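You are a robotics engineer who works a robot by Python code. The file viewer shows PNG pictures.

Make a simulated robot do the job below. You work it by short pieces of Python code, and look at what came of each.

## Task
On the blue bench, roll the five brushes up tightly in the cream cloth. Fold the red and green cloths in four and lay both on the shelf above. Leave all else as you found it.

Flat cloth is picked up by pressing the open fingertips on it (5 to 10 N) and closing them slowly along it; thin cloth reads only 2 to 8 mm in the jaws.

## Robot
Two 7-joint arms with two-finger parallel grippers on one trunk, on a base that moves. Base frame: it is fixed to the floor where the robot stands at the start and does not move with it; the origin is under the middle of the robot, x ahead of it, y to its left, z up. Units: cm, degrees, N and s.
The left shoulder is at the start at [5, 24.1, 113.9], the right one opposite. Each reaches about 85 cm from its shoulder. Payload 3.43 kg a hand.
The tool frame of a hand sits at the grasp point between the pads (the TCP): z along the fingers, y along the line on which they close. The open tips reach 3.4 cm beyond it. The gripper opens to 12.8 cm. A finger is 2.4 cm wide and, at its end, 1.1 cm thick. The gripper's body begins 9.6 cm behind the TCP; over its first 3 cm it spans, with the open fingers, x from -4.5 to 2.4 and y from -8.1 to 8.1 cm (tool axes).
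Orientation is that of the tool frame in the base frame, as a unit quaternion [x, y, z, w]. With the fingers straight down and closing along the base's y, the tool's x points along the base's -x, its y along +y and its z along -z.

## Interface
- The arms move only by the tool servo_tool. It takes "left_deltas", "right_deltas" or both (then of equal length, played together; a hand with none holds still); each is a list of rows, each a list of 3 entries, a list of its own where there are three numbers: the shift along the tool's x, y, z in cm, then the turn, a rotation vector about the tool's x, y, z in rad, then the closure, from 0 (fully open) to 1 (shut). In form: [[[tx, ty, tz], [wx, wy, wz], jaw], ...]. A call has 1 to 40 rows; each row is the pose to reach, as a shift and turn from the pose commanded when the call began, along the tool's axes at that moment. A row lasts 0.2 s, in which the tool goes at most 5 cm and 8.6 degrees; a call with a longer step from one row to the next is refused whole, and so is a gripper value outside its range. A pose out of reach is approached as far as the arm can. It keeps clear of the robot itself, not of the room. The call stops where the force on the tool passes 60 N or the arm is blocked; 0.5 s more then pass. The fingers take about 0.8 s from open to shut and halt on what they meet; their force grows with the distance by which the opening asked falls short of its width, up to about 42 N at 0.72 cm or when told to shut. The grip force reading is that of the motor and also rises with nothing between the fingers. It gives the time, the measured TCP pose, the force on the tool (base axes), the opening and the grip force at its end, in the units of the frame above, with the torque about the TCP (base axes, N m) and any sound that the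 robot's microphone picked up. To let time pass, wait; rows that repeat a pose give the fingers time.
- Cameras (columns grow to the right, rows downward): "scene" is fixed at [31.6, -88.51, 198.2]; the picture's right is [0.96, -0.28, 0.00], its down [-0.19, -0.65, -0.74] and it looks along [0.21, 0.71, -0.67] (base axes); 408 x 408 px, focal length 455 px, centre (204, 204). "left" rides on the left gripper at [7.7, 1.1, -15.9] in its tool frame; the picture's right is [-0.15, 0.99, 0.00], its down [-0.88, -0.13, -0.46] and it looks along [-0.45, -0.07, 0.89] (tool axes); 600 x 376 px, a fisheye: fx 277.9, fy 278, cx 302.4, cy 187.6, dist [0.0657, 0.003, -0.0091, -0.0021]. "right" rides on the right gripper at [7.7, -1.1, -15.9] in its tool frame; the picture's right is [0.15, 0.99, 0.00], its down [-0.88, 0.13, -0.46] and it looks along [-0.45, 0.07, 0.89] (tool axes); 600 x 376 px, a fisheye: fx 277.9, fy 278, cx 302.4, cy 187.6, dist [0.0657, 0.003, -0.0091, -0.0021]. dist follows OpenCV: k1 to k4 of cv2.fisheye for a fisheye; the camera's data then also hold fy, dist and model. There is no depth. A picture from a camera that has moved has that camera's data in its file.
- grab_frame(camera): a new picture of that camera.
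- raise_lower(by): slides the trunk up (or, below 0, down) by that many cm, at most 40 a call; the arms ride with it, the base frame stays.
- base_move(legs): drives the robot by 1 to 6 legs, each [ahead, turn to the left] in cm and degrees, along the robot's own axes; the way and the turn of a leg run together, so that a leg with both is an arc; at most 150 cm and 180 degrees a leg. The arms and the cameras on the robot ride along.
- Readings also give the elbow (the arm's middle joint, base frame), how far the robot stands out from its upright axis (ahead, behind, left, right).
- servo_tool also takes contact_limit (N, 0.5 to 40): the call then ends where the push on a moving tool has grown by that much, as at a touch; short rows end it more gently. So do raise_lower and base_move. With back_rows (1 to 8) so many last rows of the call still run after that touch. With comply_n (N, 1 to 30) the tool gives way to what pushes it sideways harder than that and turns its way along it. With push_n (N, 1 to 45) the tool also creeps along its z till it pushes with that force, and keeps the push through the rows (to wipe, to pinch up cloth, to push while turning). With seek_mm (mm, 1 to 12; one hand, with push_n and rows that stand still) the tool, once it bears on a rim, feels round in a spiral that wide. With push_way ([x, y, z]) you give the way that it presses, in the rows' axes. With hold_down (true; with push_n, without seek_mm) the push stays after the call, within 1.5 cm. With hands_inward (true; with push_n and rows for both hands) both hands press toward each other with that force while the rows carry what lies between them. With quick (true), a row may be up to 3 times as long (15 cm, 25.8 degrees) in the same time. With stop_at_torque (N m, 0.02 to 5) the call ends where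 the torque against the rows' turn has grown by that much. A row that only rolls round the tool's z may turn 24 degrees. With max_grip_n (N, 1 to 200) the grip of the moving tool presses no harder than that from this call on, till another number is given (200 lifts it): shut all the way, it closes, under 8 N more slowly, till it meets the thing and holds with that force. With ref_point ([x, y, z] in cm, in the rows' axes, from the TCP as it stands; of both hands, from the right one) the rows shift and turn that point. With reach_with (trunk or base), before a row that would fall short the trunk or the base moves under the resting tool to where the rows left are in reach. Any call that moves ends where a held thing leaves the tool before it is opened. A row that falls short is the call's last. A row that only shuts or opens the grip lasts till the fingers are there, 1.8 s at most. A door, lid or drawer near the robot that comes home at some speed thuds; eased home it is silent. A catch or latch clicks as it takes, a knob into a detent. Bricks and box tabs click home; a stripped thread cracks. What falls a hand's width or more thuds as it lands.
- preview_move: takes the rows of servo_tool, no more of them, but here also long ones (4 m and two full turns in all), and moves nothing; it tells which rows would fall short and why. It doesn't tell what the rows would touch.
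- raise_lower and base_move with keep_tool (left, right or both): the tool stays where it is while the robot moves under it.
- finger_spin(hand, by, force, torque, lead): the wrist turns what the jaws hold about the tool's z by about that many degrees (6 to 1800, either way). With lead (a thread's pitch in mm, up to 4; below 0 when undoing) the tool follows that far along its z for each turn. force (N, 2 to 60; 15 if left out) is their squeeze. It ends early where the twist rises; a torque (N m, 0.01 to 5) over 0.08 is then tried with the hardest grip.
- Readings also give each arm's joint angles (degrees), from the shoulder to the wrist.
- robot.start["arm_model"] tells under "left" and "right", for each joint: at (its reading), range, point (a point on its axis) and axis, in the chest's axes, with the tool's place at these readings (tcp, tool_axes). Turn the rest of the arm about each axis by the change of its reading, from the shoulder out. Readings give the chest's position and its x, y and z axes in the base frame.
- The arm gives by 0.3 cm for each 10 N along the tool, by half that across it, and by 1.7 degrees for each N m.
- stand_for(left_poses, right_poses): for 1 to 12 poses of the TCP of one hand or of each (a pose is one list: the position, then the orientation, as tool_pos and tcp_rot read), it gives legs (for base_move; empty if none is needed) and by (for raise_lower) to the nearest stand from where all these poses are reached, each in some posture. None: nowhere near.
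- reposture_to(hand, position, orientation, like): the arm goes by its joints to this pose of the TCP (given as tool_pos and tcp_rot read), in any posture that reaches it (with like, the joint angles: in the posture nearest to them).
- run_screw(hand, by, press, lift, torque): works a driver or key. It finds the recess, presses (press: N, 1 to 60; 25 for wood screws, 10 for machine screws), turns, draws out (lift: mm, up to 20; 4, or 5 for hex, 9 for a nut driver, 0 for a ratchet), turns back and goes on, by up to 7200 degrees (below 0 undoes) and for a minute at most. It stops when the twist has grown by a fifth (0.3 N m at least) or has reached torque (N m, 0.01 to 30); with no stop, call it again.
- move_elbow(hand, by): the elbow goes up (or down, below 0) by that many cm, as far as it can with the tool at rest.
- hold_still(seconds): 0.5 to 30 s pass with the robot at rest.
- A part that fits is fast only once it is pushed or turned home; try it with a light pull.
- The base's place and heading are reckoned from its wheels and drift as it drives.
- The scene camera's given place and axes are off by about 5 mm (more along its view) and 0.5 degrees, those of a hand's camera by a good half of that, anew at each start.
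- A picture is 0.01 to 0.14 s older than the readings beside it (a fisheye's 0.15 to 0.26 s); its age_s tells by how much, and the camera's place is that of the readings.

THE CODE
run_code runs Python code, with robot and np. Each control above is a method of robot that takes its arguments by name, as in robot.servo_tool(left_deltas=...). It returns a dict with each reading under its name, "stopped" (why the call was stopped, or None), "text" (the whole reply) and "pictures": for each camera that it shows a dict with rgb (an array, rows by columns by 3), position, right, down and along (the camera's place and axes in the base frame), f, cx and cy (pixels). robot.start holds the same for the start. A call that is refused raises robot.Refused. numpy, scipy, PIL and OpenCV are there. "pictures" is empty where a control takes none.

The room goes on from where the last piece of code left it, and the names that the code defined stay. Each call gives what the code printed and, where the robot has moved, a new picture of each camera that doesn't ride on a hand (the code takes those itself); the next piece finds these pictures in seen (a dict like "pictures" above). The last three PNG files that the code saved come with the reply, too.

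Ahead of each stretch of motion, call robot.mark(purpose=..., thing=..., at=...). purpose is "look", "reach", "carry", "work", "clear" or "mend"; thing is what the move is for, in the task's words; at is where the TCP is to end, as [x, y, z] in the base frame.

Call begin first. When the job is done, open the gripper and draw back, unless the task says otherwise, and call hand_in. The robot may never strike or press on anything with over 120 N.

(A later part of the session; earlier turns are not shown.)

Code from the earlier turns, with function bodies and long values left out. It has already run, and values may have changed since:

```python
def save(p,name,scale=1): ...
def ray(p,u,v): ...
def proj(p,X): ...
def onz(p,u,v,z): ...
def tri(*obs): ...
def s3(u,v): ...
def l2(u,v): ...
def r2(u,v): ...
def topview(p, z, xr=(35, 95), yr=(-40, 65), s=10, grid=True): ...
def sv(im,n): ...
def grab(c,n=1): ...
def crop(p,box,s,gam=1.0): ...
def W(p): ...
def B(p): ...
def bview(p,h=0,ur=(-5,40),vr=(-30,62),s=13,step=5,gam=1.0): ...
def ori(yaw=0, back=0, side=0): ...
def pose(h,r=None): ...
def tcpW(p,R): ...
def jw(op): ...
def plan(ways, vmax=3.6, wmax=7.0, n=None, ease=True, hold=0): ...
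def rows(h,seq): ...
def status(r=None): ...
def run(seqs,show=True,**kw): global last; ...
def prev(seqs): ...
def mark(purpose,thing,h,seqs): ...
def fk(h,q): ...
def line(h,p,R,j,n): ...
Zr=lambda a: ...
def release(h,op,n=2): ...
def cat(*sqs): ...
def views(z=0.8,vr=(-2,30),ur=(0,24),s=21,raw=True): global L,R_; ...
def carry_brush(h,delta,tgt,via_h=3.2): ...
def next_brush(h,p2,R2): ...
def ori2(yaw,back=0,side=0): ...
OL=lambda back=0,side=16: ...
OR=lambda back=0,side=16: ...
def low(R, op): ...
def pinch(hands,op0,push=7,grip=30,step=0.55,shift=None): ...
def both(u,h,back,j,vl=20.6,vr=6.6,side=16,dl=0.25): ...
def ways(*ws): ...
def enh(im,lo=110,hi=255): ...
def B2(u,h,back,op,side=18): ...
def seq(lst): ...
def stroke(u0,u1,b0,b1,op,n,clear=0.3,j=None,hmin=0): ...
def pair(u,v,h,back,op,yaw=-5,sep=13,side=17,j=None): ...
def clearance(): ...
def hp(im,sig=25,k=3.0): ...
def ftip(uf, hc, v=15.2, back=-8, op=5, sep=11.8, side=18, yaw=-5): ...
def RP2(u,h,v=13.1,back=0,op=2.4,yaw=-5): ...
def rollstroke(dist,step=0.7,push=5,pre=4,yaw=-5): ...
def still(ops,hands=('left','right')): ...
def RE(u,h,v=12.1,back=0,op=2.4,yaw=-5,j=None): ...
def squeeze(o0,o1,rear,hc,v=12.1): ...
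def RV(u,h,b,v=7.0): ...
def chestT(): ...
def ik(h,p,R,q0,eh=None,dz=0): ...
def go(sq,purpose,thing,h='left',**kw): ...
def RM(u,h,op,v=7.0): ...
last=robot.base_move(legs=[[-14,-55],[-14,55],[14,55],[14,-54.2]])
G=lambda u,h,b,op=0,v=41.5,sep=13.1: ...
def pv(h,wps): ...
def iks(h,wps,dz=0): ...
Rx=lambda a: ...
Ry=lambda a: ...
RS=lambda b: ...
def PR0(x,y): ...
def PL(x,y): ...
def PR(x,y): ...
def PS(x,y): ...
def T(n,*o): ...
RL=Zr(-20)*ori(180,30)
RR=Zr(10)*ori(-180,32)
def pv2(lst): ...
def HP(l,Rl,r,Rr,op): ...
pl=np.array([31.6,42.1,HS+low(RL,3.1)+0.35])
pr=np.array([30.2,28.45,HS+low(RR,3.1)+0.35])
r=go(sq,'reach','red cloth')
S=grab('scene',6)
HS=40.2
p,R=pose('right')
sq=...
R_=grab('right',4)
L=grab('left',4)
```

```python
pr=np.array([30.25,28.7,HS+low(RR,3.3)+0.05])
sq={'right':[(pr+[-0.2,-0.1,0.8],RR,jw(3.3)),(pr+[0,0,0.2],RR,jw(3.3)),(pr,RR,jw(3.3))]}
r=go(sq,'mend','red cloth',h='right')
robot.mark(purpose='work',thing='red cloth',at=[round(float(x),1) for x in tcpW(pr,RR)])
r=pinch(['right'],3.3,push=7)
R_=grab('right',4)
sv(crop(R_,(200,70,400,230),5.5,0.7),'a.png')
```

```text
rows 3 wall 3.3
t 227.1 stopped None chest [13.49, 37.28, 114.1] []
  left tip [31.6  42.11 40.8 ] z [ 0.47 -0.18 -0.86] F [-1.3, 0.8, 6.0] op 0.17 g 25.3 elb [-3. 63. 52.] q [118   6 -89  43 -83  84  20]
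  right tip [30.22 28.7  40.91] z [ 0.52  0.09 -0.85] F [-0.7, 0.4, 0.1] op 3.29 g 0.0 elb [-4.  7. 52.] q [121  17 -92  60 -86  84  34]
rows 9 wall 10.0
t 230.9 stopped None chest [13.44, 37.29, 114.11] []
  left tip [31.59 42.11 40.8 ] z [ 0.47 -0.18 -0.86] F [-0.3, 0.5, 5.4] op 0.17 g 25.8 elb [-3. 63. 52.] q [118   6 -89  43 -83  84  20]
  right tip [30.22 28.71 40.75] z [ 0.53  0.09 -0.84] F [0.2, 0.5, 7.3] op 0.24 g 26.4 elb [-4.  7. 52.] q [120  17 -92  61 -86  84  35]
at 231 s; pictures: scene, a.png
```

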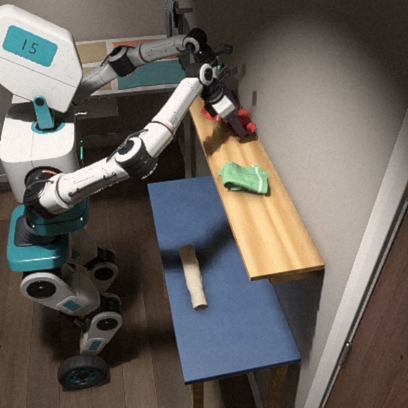

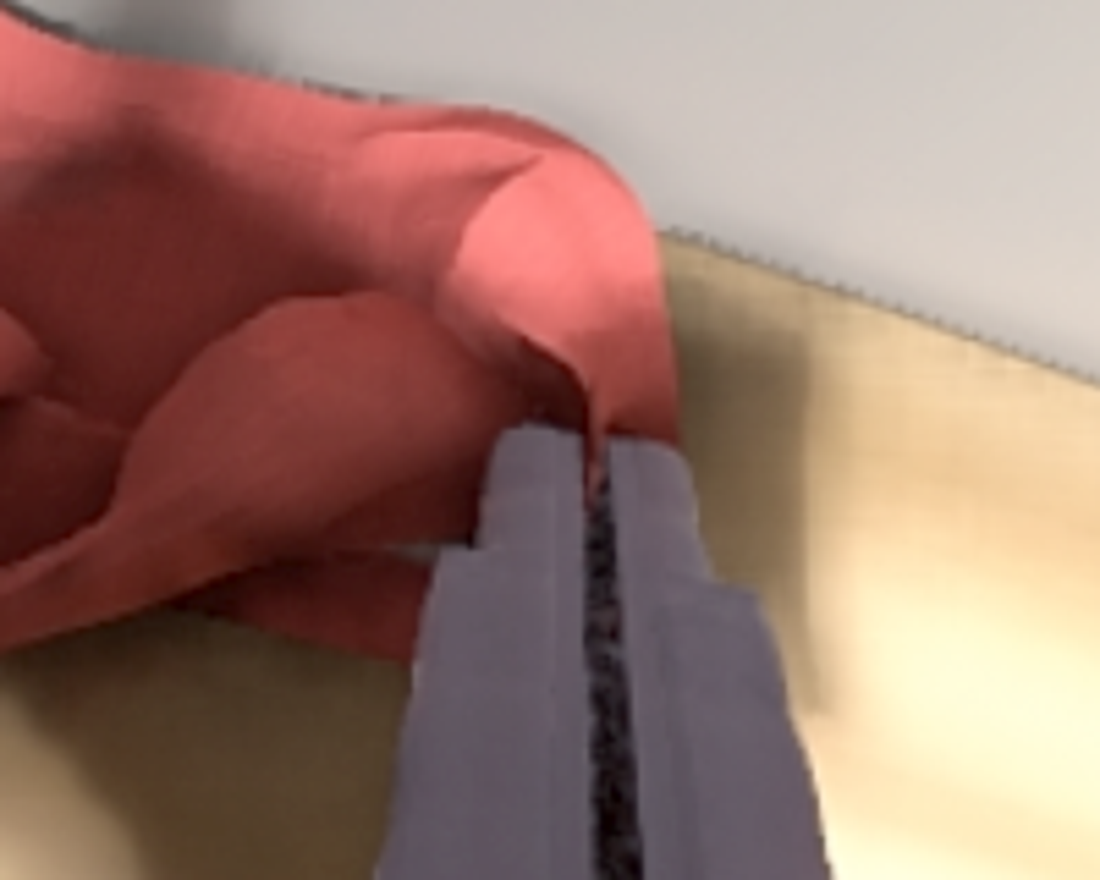

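```python
def CP(u,v,h,sep,zl,zr,b,op=0,du=0):
    return HP([u+du,v+sep/2,h],Zr(zl)*ori(180,b),[u-du,v-sep/2,h],Zr(zr)*ori(-180,b),op)
lift=[CP(29.8,35.6,44.5,14,-21,14,32,du=0.6),CP(26,37,52,15.2,-27,30,40,du=0.3),CP(18,39,57.5,16,-33,45,48),CP(8.5,40.5,54,16.3,-35,52,46),CP(4,41,44,16.3,-35,55,38)]
rest=[CP(1,41.3,30,16.3,-35,55,25),CP(-1.5,41.5,20,16.3,-35,55,20),CP(6,41.5,14,16.3,-35,55,25),CP(14,41.5,8,16.3,-35,56,33),CP(22,41.5,3,16.3,-35,58,40),CP(26.5,41.5,1.5,16.3,-35,58,42)]
print(pv2(lift+rest))
for h in ('left','right'): iks(h,[w[h][:2] for w in lift+rest])
```

```text
every row is in reach
   [30.4 42.6 44.5] [122.   7. -88.  44. -82.  86.  19.] 0.0 el [-4. 64. 53.] wr [17. 48. 67.]
   [26.3 44.6 52. ] [127.  18. -83.  58. -81.  86.  19.] 0.0 el [-7. 70. 56.] wr [11. 52. 73.]
   [18.  47.  57.5] [132.  32. -76.  78. -77.  86.  23.] 0.0 el [-10.  77.  56.] wr [ 1. 58. 76.]
   [ 8.5  48.65 54.  ] [134.  44. -73.  99. -71.  88.  33.] 0.0 el [-14.  82.  54.] wr [-7. 60. 73.]
   [ 4.   49.15 44.  ] [131.  50. -75. 117. -68.  87.  42.] 0.0 el [-15.  85.  51.] wr [-10.  59.  65.]
   [ 1.   49.45 30.  ] [122.  51. -83. 131. -72.  83.  49.] 0.0 el [-13.  85.  48.] wr [-8. 56. 54.]
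   [-1.5  49.65 20.  ] [113.  50. -92. 141. -85.  77.  57.] 0.0 el [-11.  85.  45.] wr [-9. 55. 45.]
   [ 6.   49.65 14.  ] [ 102.   52. -100.  134. -104.   68.   51.] 0.0 el [-10.  85.  41.] wr [-3. 56. 38.]
   [14.   49.65  8.  ] [  92.   51. -105.  122. -120.   53.   47.] 0.0 el [-9. 85. 37.] wr [ 2. 58. 31.]
   [22.   49.65  3.  ] [  83.   46. -106.  105. -128.   37.   43.] 0.0 el [-8. 83. 34.] wr [ 8. 60. 24.]
   [26.5  49.65  1.5 ] [  81.   41. -107.   93. -124.   31.   37.] 0.0 el [-6. 81. 33.] wr [12. 60. 22.]
   [29.2 28.6 44.5] [123.  16. -89.  56. -84.  88.  28.] 0.0 el [-5.  8. 54.] wr [15. 25. 67.]
   [25.7 29.4 52. ] [127.  23. -81.  61. -79.  86.  15.] 0.0 el [-7.  4. 55.] wr [11. 21. 73.]
   [18.  31.  57.5] [128.  31. -73.  73. -72.  85.   9.] 0.0 el [-9. -0. 55.] wr [ 4. 17. 76.]
   [ 8.5  32.35 54.  ] [128.  40. -69.  93. -65.  85.  17.] 0.0 el [-11.  -4.  53.] wr [-3. 17. 73.]
   [ 4.   32.85 44.  ] [124.  45. -71. 111. -64.  82.  23.] 0.0 el [-11.  -6.  51.] wr [-6. 19. 65.]
   [ 1.   33.15 30.  ] [116.  43. -81. 125. -71.  79.  32.] 0.0 el [-9. -5. 48.] wr [-6. 24. 54.]
   [-1.5  33.35 20.  ] [109.  40. -89. 134. -84.  74.  41.] 0.0 el [-7. -4. 45.] wr [-7. 26. 45.]
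   [ 6.   33.35 14.  ] [ 99.  43. -97. 126. -98.  64.  31.] 0.0 el [-6. -5. 41.] wr [-1. 24. 38.]
   [14.   33.35  8.  ] [  89.   43. -101.  112. -105.   48.   18.] 0.0 el [-6. -6. 36.] wr [ 6. 21. 31.]
   [22.   33.35  3.  ] [ 79.  39. -98.  92. -96.  35.  -5.] 0.0 el [-5. -4. 32.] wr [13. 19. 24.]
   [26.5  33.35  1.5 ] [ 74.  34. -94.  78. -87.  35. -20.] 0.0 el [-4. -2. 30.] wr [17. 18. 22.]
at 231 s; pictures: scene
```

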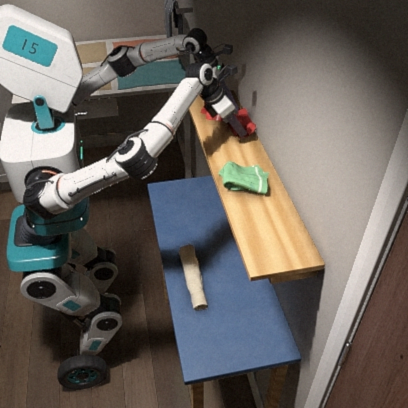

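```python
sq=plan(ways(*lift),vmax=3.2)
go(sq,'carry','red cloth')
L=grab('left',3); R_=grab('right',3); S=grab('scene',4)
sv(np.vstack([crop(L,(0,0,600,376),1.8,0.85),crop(R_,(0,0,600,376),1.8,0.85)]),'a.png'); sv(crop(S,(120,50,270,220),6,0.75),'b.png')
```

```text
rows 16 wall 9.0
t 234.6 stopped None chest [13.56, 37.27, 114.2] []
  left tip [ 4.02 49.09 43.78] z [ 0.51 -0.36 -0.78] F [1.0, -6.4, 1.2] op 0.17 g 24.5 elb [-14.  85.  51.] q [130  50 -74 118 -68  87  42]
  right tip [ 4.01 32.96 43.72] z [ 0.34  0.51 -0.79] F [-0.7, 4.4, -1.2] op 0.24 g 25.9 elb [-11.  -6.  50.] q [122  45 -70 111 -64  82  23]
at 235 s; pictures: scene, a.png, b.png
```

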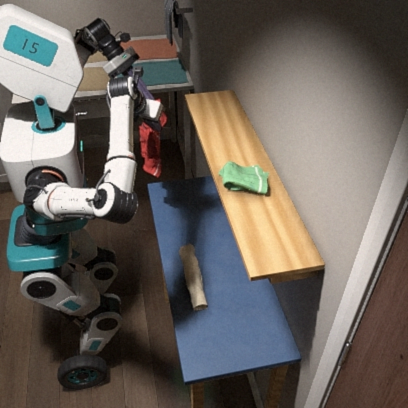

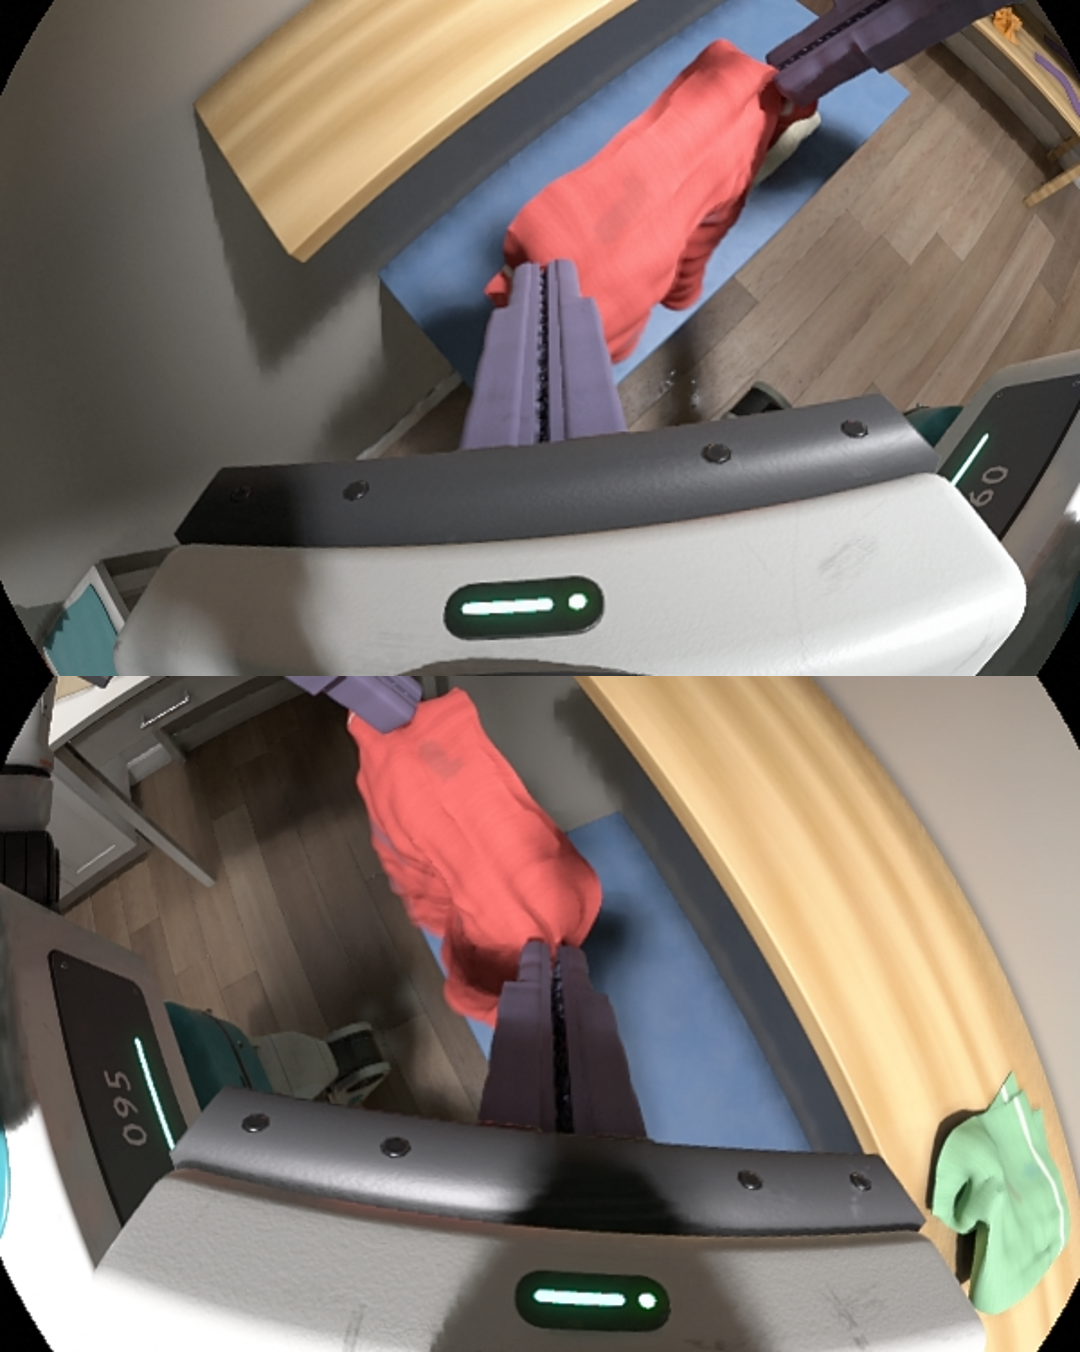

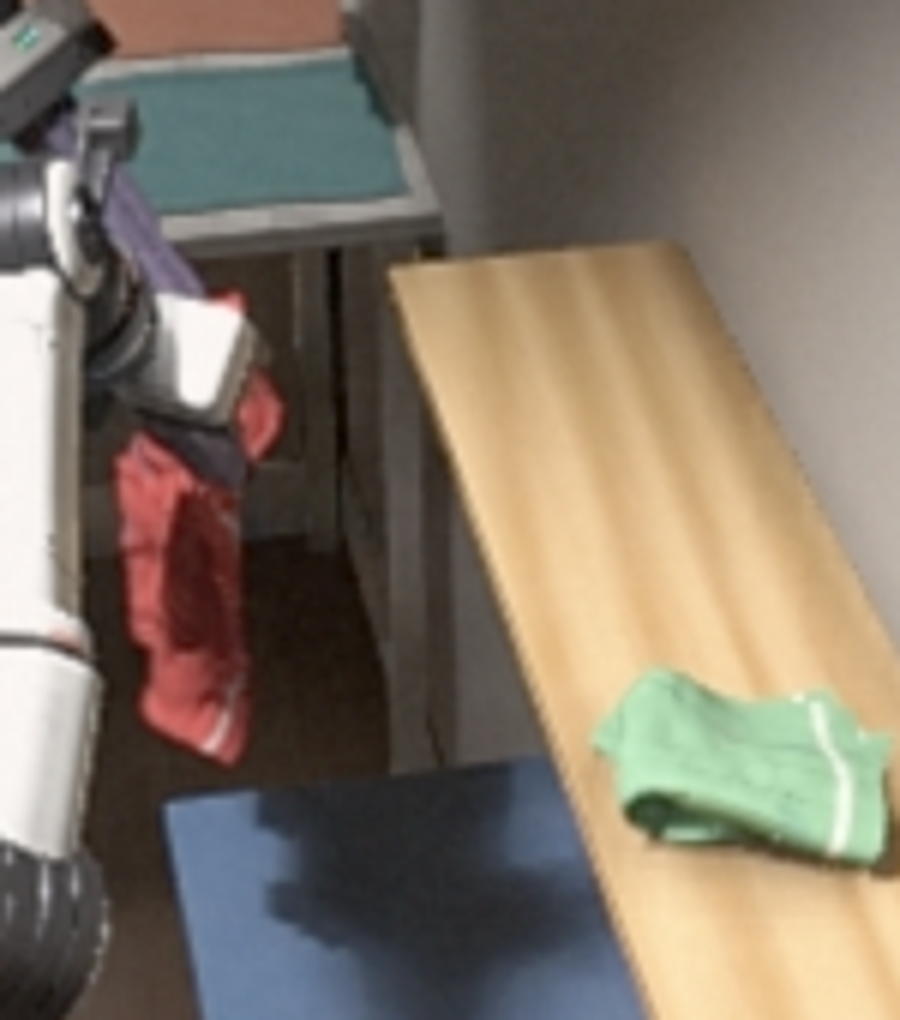

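```python
rest=[CP(0.5,41.3,33,15.7,-35,55,27),CP(-2,41.5,22,15.7,-35,55,19),CP(-1.2,41.5,12,15.7,-35,55,19),CP(4,41.5,5.2,15.7,-35,55,25),CP(13,41.5,2.8,15.7,-35,56,33),CP(20,41.5,2.0,15.7,-35,57,38),CP(25.2,41.5,1.5,15.7,-35,58,40)]
sq=plan(ways(*rest),vmax=3.2)
print(len(sq['left']))
go(sq,'carry','red cloth')
clearance()
L=grab('left',3); R_=grab('right',3); S=grab('scene',4)
sv(np.vstack([crop(L,(0,0,600,376),1.8,0.75),crop(R_,(0,0,600,376),1.8,0.75)]),'a.png'); sv(crop(S,(130,140,250,260),8,0.65),'b.png')
sv(np.hstack([bview(L,0.5,vr=(24,58),ur=(-2,34),s=18,step=2,gam=0.7),bview(R_,0.5,vr=(24,58),ur=(-2,34),s=18,step=2,gam=0.7)]),'c.png')
```

```text
22
rows 22 wall 14.4
t 241.8 stopped None chest [13.55, 37.26, 114.06] []
  left tip [24.96 49.52  1.55] z [ 0.52 -0.37 -0.77] F [-1.1, -4.2, 1.1] op 0.17 g 25.1 elb [-6. 81. 34.] q [  86   41 -111   96 -123   32   41]
  right tip [25.14 33.38  1.56] z [ 0.34  0.55 -0.76] F [-1.3, 5.6, -1.5] op 0.24 g 26.2 elb [-4. -2. 32.] q [  81   34 -103   82  -86   31  -14]
left fit [0.08 1.  ] elbow [-6. 81. 34.] wrist [11. 59. 22.] axis to shelf 15.3
right fit [0.08 1.  ] elbow [-4. -2. 32.] wrist [16. 19. 22.] axis to shelf 13.7
at 242 s; pictures: scene, a.png, b.png, c.png
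```

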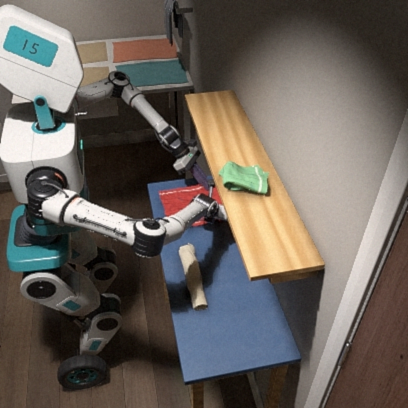

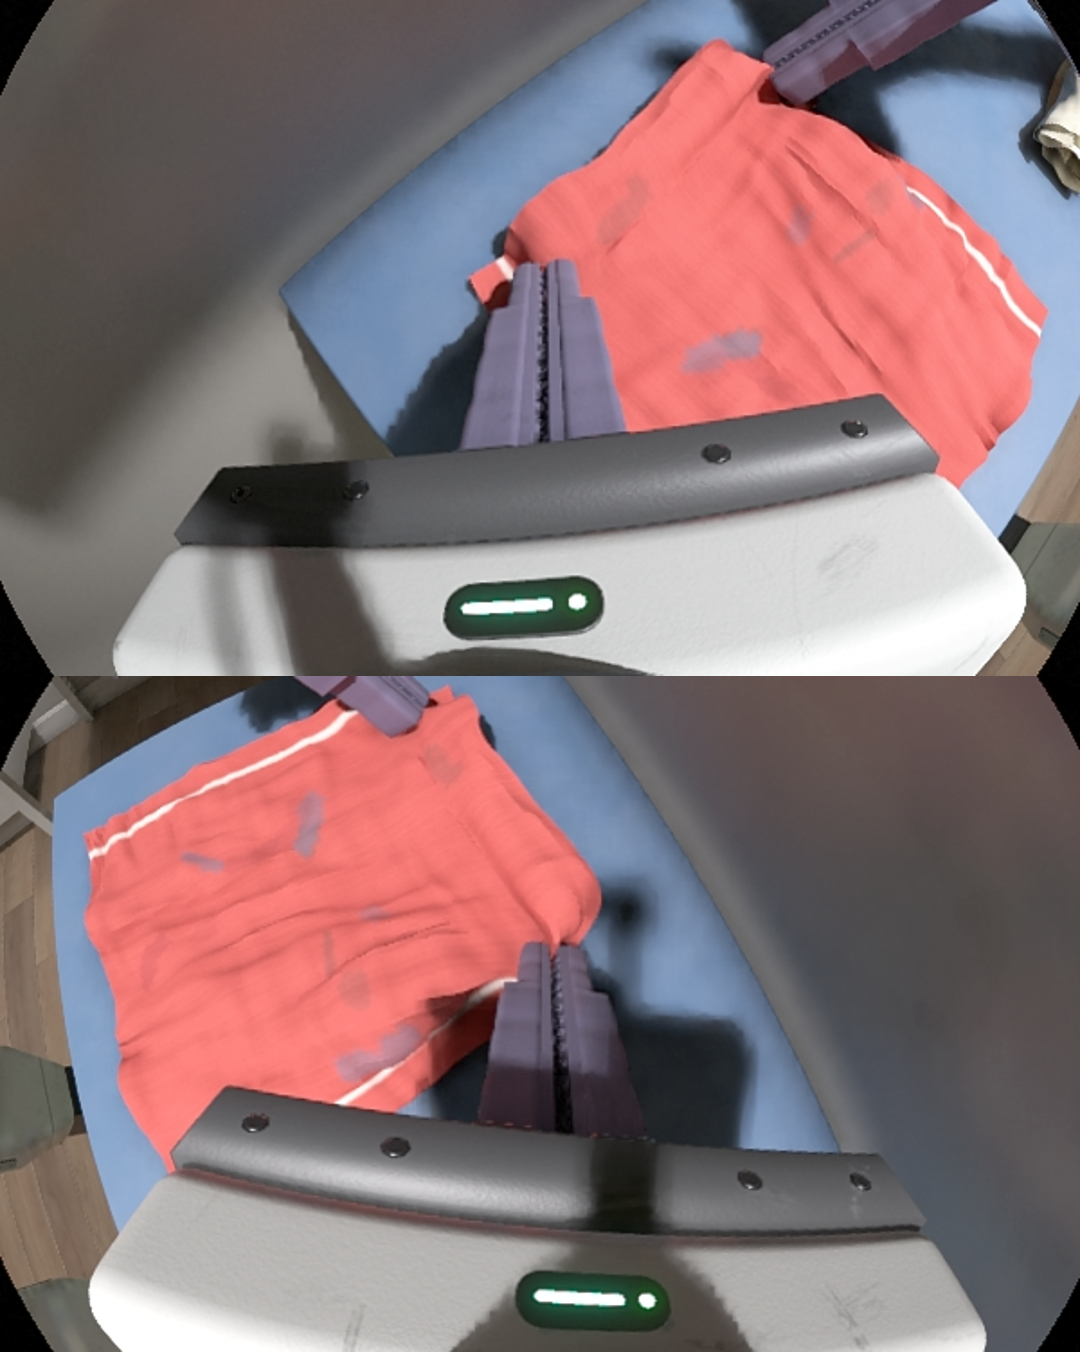

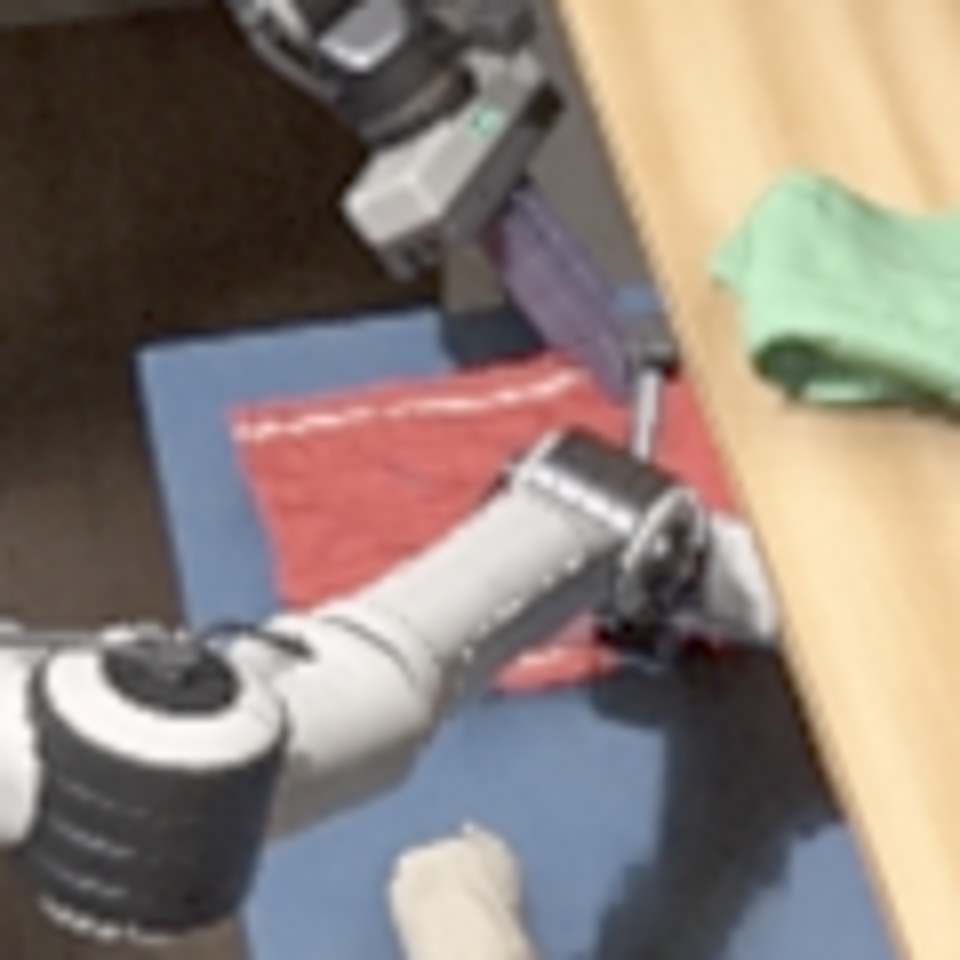

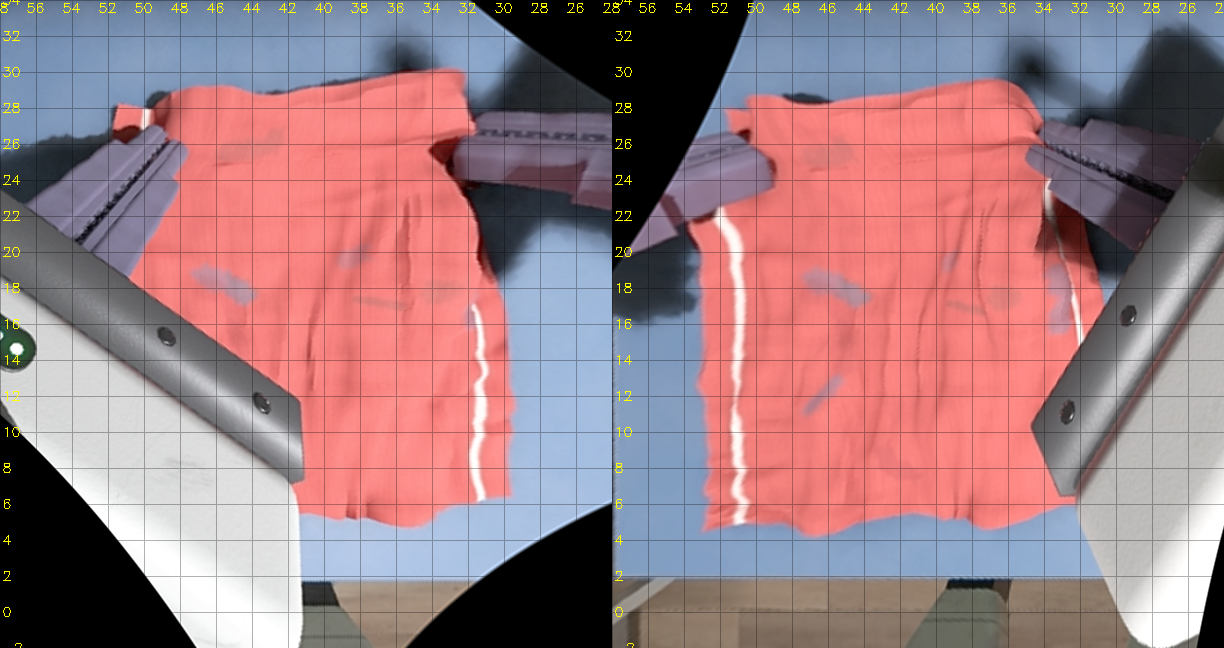

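```python
L=grab('left',5); R_=grab('right',5)
sv(np.hstack([crop(L,(370,0,500,110),5,1.3),crop(L,(240,100,350,210),5,1.3)]),'a.png'); sv(np.hstack([crop(R_,(230,90,360,240),4.6,1.3),crop(R_,(150,0,290,150),4.6,1.3)]),'b.png')
```

```text
at 242 s; pictures: a.png, b.png
```

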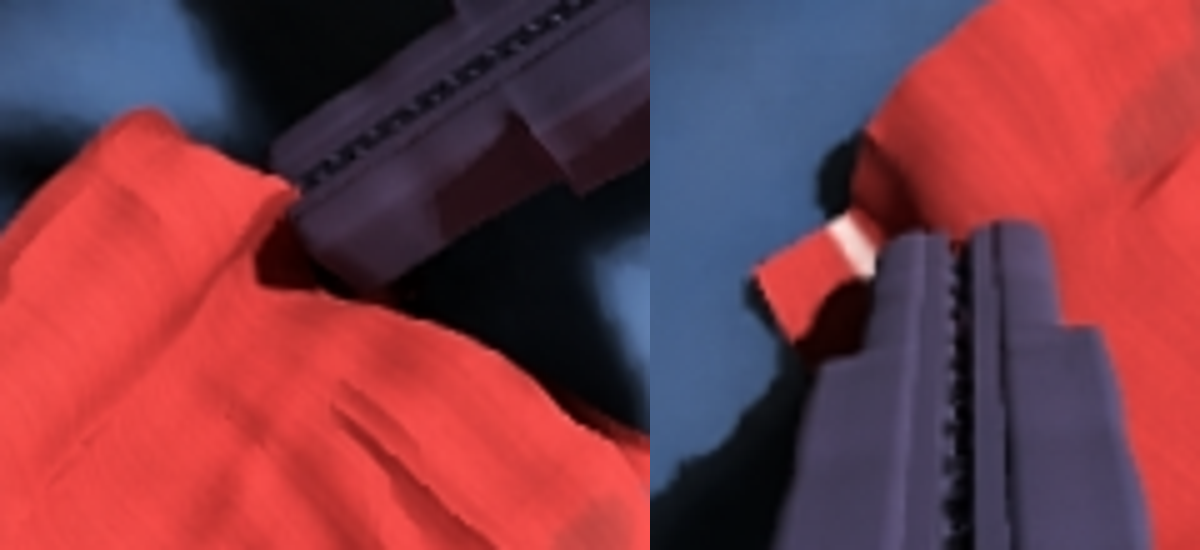

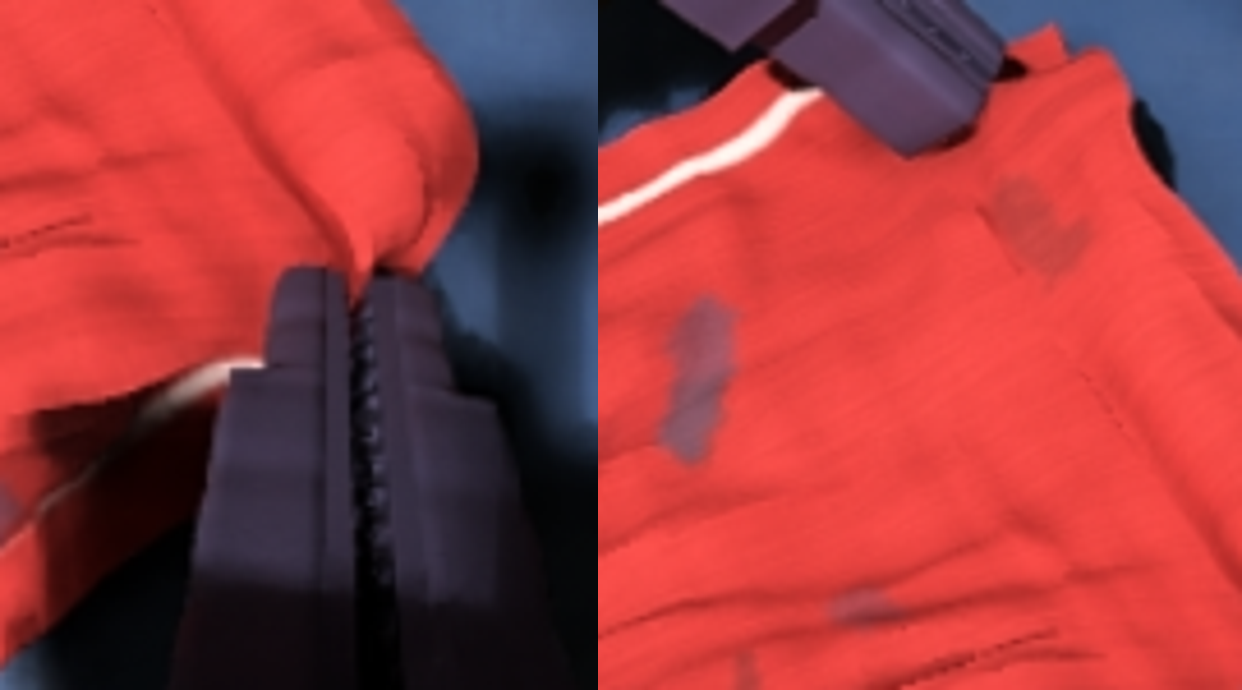

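```python
pL,RLn=pose('left'); pR,RRn=pose('right')
RLn=Zr(-35)*ori(180,40); RRn=Zr(55)*ori(-180,40)
hl=low(RLn,0)+0.15
pL=np.array([pL[0],pL[1]-0.2,hl]); pR=np.array([pR[0],pR[1]+0.2,hl])
sq={'left':[(pL+[0,0,0.3],RLn,1.0),(pL,RLn,1.0)],'right':[(pR+[0,0,0.3],RRn,1.0),(pR,RRn,1.0)]}
go(sq,'carry','red cloth')
ops=[0,0,0.8,1.5,2.2,2.9,3.6,3.6]
fs=[0,0,0,0.15,0.4,0.65,0.9,1.0]
dL=np.array([0.9,1.5,0]); dR=np.array([1.7,-2.0,0])
sq={'left':[(pL+dL*f,RLn,jw(o*0.9)) for o,f in zip(ops,fs)],'right':[(pR+dR*f,RRn,jw(o)) for o,f in zip(ops,fs)]}
way=RLn.inv().apply([0,0,-1])
mark('work','red cloth','left',sq)
run(sq,push_n=3,push_way=[round(float(x),3) for x in way])
views(0.5,vr=(24,58),ur=(-2,34),s=18)
```

```text
rows 2 wall 2.2
t 242.4 stopped None chest [13.52, 37.26, 114.07] []
  left tip [25.02 49.43  1.  ] z [ 0.53 -0.37 -0.76] F [-0.8, -3.1, 3.8] op 0.17 g 25.2 elb [-6. 81. 34.] q [  84   41 -111   96 -125   31   41]
  right tip [25.27 33.49  0.99] z [ 0.37  0.52 -0.77] F [-1.1, 3.3, 1.0] op 0.24 g 25.4 elb [-4. -1. 32.] q [  81   34 -105   83  -91   30   -6]
rows 8 wall 15.0
t 249.3 stopped None chest [13.49, 37.27, 114.06] []
  left tip [25.85 50.92  0.99] z [ 0.53 -0.37 -0.77] F [-3.3, -2.8, 3.8] op 3.18 g 0.0 elb [-6. 82. 34.] q [  85   42 -112   94 -121   30   37]
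  right tip [26.84 31.49  0.93] z [ 0.37  0.53 -0.76] F [-1.9, 3.8, 1.8] op 3.57 g 0.1 elb [-4. -2. 32.] q [  79   35 -102   79  -85   31  -16]
at 249 s; pictures: scene, a.png, c.png
```

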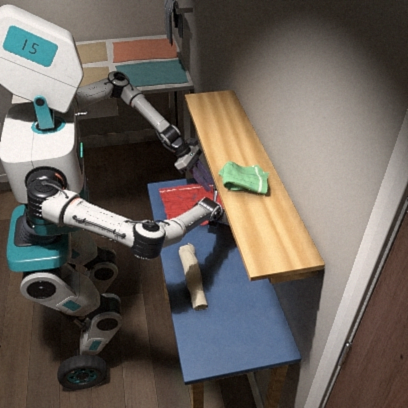

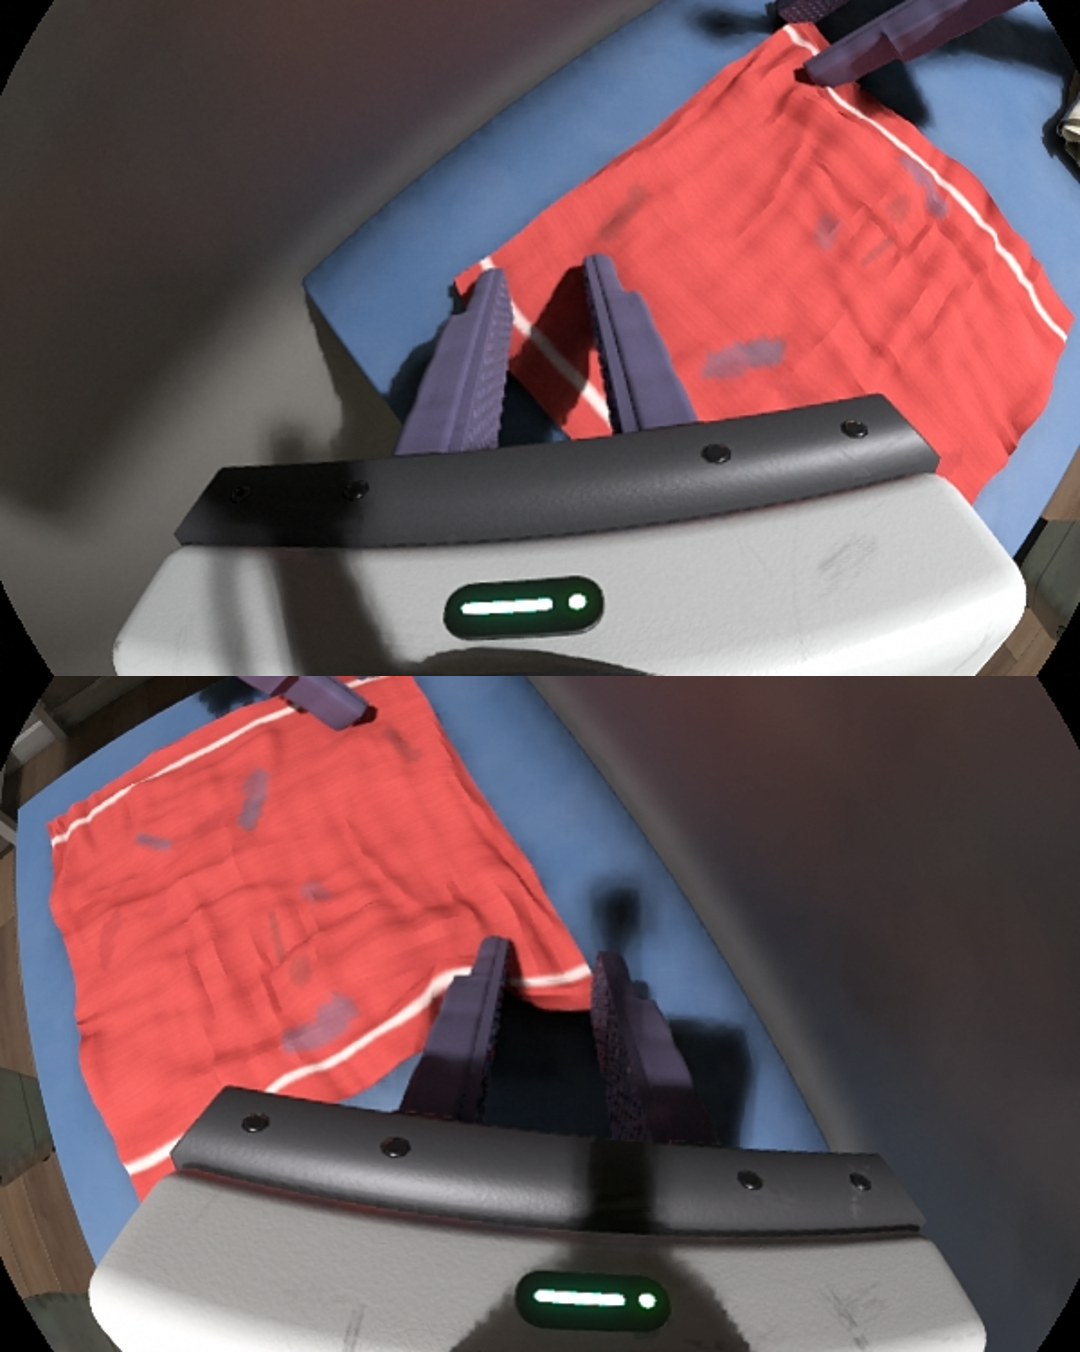

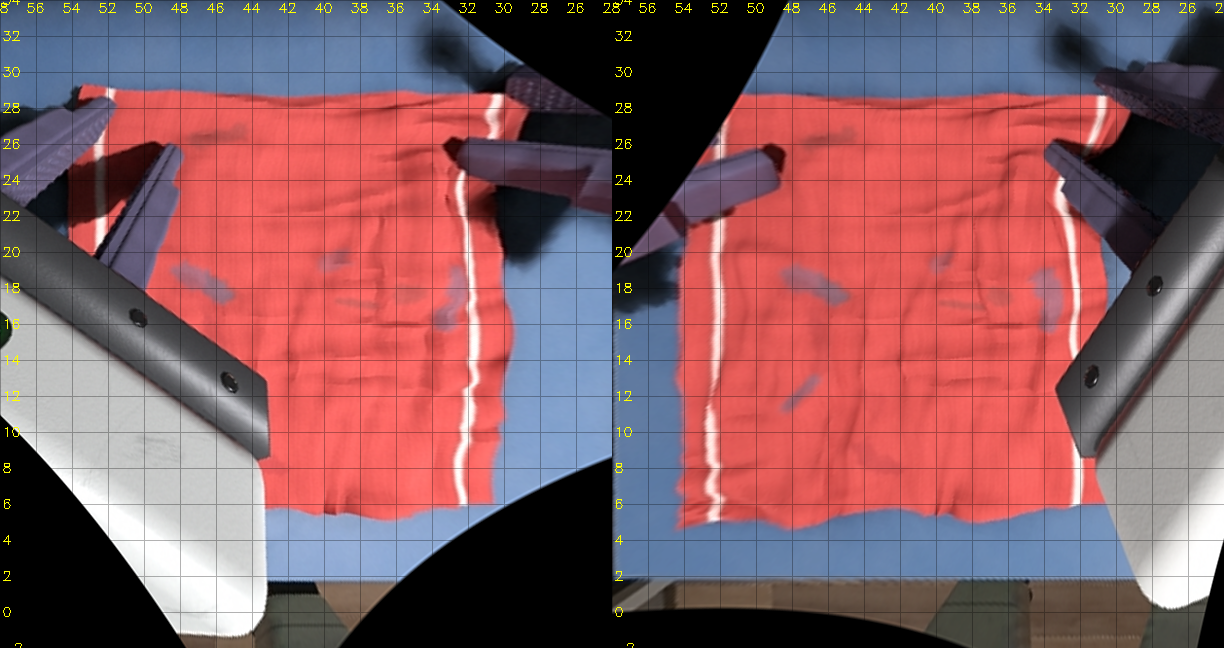

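```python
def GP(u,v,h,psi=0,back=0,sL=17,sR=17,sep=13,op=0,dh=0):
    Z=Zr(psi); c=np.array([u,v,h],float); d=Z.apply([0,sep/2,0])
    return {'left':(c+d+[0,0,dh],Z*ori(90,back,sL),jw(op)),'right':(c-d-[0,0,dh],Z*ori(-90,back,-sR),jw(op))}
first=[GP(19,42,6,0,10,op=3.4),GP(17,42,1,0,0,op=3.4),GP(18.5,42,9,0,24),GP(21.5,42,14.2,0,31),GP(8.4,42,1.6,0,35),GP(6,42,6,0,26,op=2.5)]
for name,psi,sL,sR in [('L near',90,58,-12),('R near',-90,-12,58)]:
    lst=first+[GP(12,42,8,psi/2,5,(sL+22)/2,(sR+22)/2,11,3.4),GP(13.6,42,5,psi,0,sL,sR,9,3.4),GP(13.6,42,1,psi,0,sL,sR,9,3.4),GP(11,42,8,psi,0,sL,sR,9),GP(6,42,17,psi*0.7,10,sL*0.7+7,sR*0.7+7,9),GP(5,42,35,psi*0.3,25,sL*0.3+16,sR*0.3+16,9),GP(10,44,54,0,32,23,23,9),GP(30,46,53,0,32,23,23,9),GP(20.2,46,42.2,0,36,23,23,9)]
    print(name,pv2(lst))
    for h in ('left','right'): iks(h,[w[h][:2] for w in lst[5:]])
```

```text
L near left hand would fall short: row 11, 12, 13, 14 (row 11: joint 4 at its end (1 is at the shoulder); short by 5.5 cm and 15.0 degrees; another posture of the arm reaches the last pose; with reach_with the robot looks for a place from which the rows are in reach)
right hand would fall short: row 14 (row 14: the arm is stretched; short by 1.8 cm and 0.0 degrees; another posture of the arm reaches the last pose; with reach_with the robot looks for a place from which the rows are in reach)
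   [ 6.  48.5  6. ] [ 104.   46. -124.  136. -132.   51.   11.] 0.0 el [-8. 84. 42.] wr [-5. 56. 29.]
   [ 8.11 45.89  8.  ] [  90.   52. -110.  136. -141.   52.   55.] 0.0 el [-10.  86.  36.] wr [-5. 57. 29.]
   [ 9.1 42.   5. ] [  62.   18. -106.  125. -182.  107.  105.] 0.0 el [-4. 70. 22.] wr [-14.  42.  19.]
   [ 9.1 42.   1. ] [  59.   18. -110.  120. -186.  103.  108.] 0.0 el [-5. 70. 21.] wr [-14.  42.  15.]
   [ 6.5 42.   8. ] [  62.   16. -105.  132. -180.  115.  104.] 0.0 el [-4. 69. 22.] wr [-16.  42.  22.]
   [ 1.99 44.04 17.  ] [  77.   31.  -87.  154. -147.  105.   80.] 0.0 el [-3. 77. 31.] wr [-17.  50.  35.]
   [ 2.96 46.01 35.  ] [ 95.  37. -46. 136. -92. 104.  24.] 0.0 el [-5. 80. 41.] wr [-12.  55.  55.]
   [10.  48.5 54. ] [114.  27. -42.  88. -87. 114. -29.] 0.0 el [-5. 75. 50.] wr [-3. 59. 75.]
   [30.  50.5 53. ] [ 120.   11.  -54.   30. -100.   98.  -71.] 0.0 el [-4. 67. 53.] wr [17. 61. 74.]
   [20.2 50.5 42.2] [ 97.  37. -50.  96. -96.  95. -40.] 0.0 el [-5. 80. 42.] wr [ 6. 61. 62.]
   [ 6.  35.5  6. ] [  88.   34. -105.  130. -132.   67.   12.] 0.0 el [-4. -2. 35.] wr [-5. 28. 29.]
   [15.89 38.11  8.  ] [ 85.  13. -87.  76. -92.  84. -73.] 0.0 el [ 0.  9. 35.] wr [16. 35. 35.]
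   [18.1 42.   5. ] [  87.    3.  -97.   73. -102.   79. -107.] 0.0 el [ 1. 15. 35.] wr [12. 42. 31.]
   [18.1 42.   1. ] [  83.    2.  -99.   71. -105.   75. -107.] 0.0 el [ 1. 15. 33.] wr [12. 42. 27.]
   [15.5 42.   8. ] [  90.    5.  -95.   81. -101.   82. -102.] 0.0 el [ 1. 13. 37.] wr [10. 42. 34.]
   [10.01 39.96 17.  ] [ 96.  17. -85.  96. -88.  87. -74.] 0.0 el [-0.  7. 40.] wr [ 7. 36. 44.]
   [ 7.04 37.99 35.  ] [110.  30. -70. 107. -77.  87. -37.] 0.0 el [-4.  0. 47.] wr [-0. 28. 59.]
   [10.  39.5 54. ] [129.  19. -67.  81. -77.  95. -23.] 0.0 el [-8.  6. 57.] wr [-3. 29. 75.]
   [30.  41.5 53. ] [127. -12. -74.   8. -83.  88. -69.] 0.85 el [-7. 23. 56.] wr [16. 31. 73.]
   [20.2 41.5 42.2] [115.  21. -76.  87. -91.  79. -26.] 0.0 el [-3.  5. 50.] wr [ 6. 31. 62.]
R near right hand would fall short: row 11, 14 (row 11: the arm would meet the robot's body; short by 4.7 cm and 13.0 degrees; another posture of the arm reaches the last pose; with reach_with the robot looks for a place from which the rows are in reach)
   [ 6.  48.5  6. ] [ 104.   46. -124.  136. -132.   51.   11.] 0.0 el [-8. 84. 42.] wr [-5. 56. 29.]
   [15.89 45.89  8.  ] [  94.   25. -100.   84.  -82.   76.  -77.] 0.0 el [-1. 74. 39.] wr [16. 49. 35.]
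   [18.1 42.   5. ] [  95.   15. -107.   85.  -96.   71. -108.] 0.0 el [ 0. 68. 39.] wr [12. 42. 31.]
   [18.1 42.   1. ] [  91.   14. -109.   83.  -99.   68. -107.] 0.0 el [ 0. 68. 37.] wr [12. 42. 27.]
   [15.5 42.   8. ] [  98.   17. -105.   93.  -94.   74. -103.] 0.0 el [-0. 70. 41.] wr [10. 42. 34.]
   [10.01 44.04 17.  ] [106.  30. -97. 104. -79.  78. -80.] 0.0 el [-3. 76. 45.] wr [ 7. 48. 44.]
   [ 7.04 46.01 35.  ] [123.  45. -86. 112. -66.  79. -48.] 0.0 el [-11.  83.  50.] wr [-0. 56. 59.]
   [10.  48.5 54. ] [139.  39. -82.  88. -63.  90. -36.] 0.0 el [-14.  80.  56.] wr [-3. 59. 75.]
   [30.  50.5 53. ] [127.  14. -87.  30. -69.  90. -72.] 0.0 el [-6. 68. 56.] wr [17. 61. 74.]
   [20.2 50.5 42.2] [124.  45. -89.  96. -76.  73. -42.] 0.0 el [-11.  83.  50.] wr [ 6. 61. 62.]
   [ 6.  35.5  6. ] [  88.   34. -105.  130. -132.   67.   12.] 0.0 el [-4. -2. 35.] wr [-5. 28. 29.]
   [ 8.11 38.11  8.  ] [  73.   37.  -92.  130. -143.   68.   54.] 0.0 el [-5. -3. 29.] wr [-5. 27. 29.]
   [ 9.1 42.   5. ] [  54.    5.  -99.  113. -185.  109.   97.] 0.0 el [-5. 13. 18.] wr [-14.  42.  19.]
   [ 9.1 42.   1. ] [  51.    6. -102.  108. -188.  104.  100.] 0.0 el [-6. 13. 17.] wr [-14.  42.  15.]
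   [ 6.5 42.   8. ] [  54.    3.  -98.  119. -184.  116.   96.] 0.0 el [-5. 14. 19.] wr [-16.  42.  22.]
   [ 1.99 39.96 17.  ] [  65.   11.  -81.  142. -155.  117.   72.] 0.0 el [-2. 10. 25.] wr [-17.  34.  35.]
   [ 2.96 37.99 35.  ] [  86.   11.  -43.  129. -108.  121.   28.] 0.0 el [ 0.  9. 37.] wr [-12.  29.  55.]
   [10.  39.5 54. ] [ 112.    6.  -36.   81. -103.  118.  -23.] 0.0 el [-2. 12. 50.] wr [-3. 29. 75.]
   [30.  41.5 53. ] [ 126.  -13.  -46.    8. -111.   90.  -70.] 0.85 el [-7. 23. 56.] wr [16. 31. 73.]
   [20.2 41.5 42.2] [  96.   11.  -48.   87. -113.   99.  -30.] 0.0 el [ 0. 10. 42.] wr [ 6. 31. 62.]
at 249 s; pictures: scene
```

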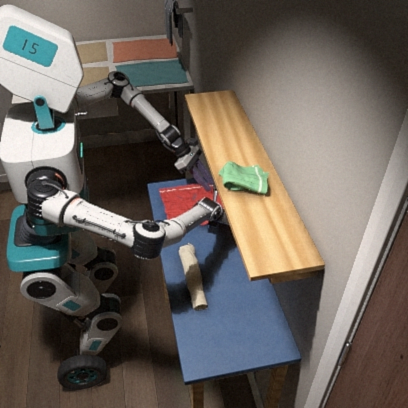

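```python
pL,RLn=pose('left'); pR,RRn=pose('right')
sq=plan(ways(HP(pL+[-0.3,0,1.8],RLn,pR+[-0.3,0,1.8],RRn,3.4),GP(19.5,42,5,0,14,19,19,15,3.4),GP(17.3,42.1,3.6,1,3,17,17,13.2,3.4)))
go(sq,'reach','red cloth')
clearance()
views(0.4,vr=(26,58),ur=(0,33),s=19)
```

```text
rows 13 wall 3.3
t 253.0 stopped None chest [13.55, 37.26, 114.08] []
  left tip [17.21 48.72  3.5 ] z [ 0.05 -0.28 -0.96] F [1.0, -0.4, 1.8] op 3.46 g 0.1 elb [-3. 78. 39.] q [  96   33 -113   87  -74   56  -41]
  right tip [17.44 35.44  3.44] z [ 0.04  0.29 -0.96] F [0.2, 0.3, -0.6] op 3.29 g 0.1 elb [-1.  4. 37.] q [  90   22 -105   81  -79   60  -37]
left fit [0.04 1.  ] elbow [-3. 78. 39.] wrist [16. 56. 29.] axis to shelf 7.3
right fit [0.09 1.  ] elbow [-1.  4. 37.] wrist [16. 28. 29.] axis to shelf 7.4
at 253 s; pictures: scene, a.png, c.png
```

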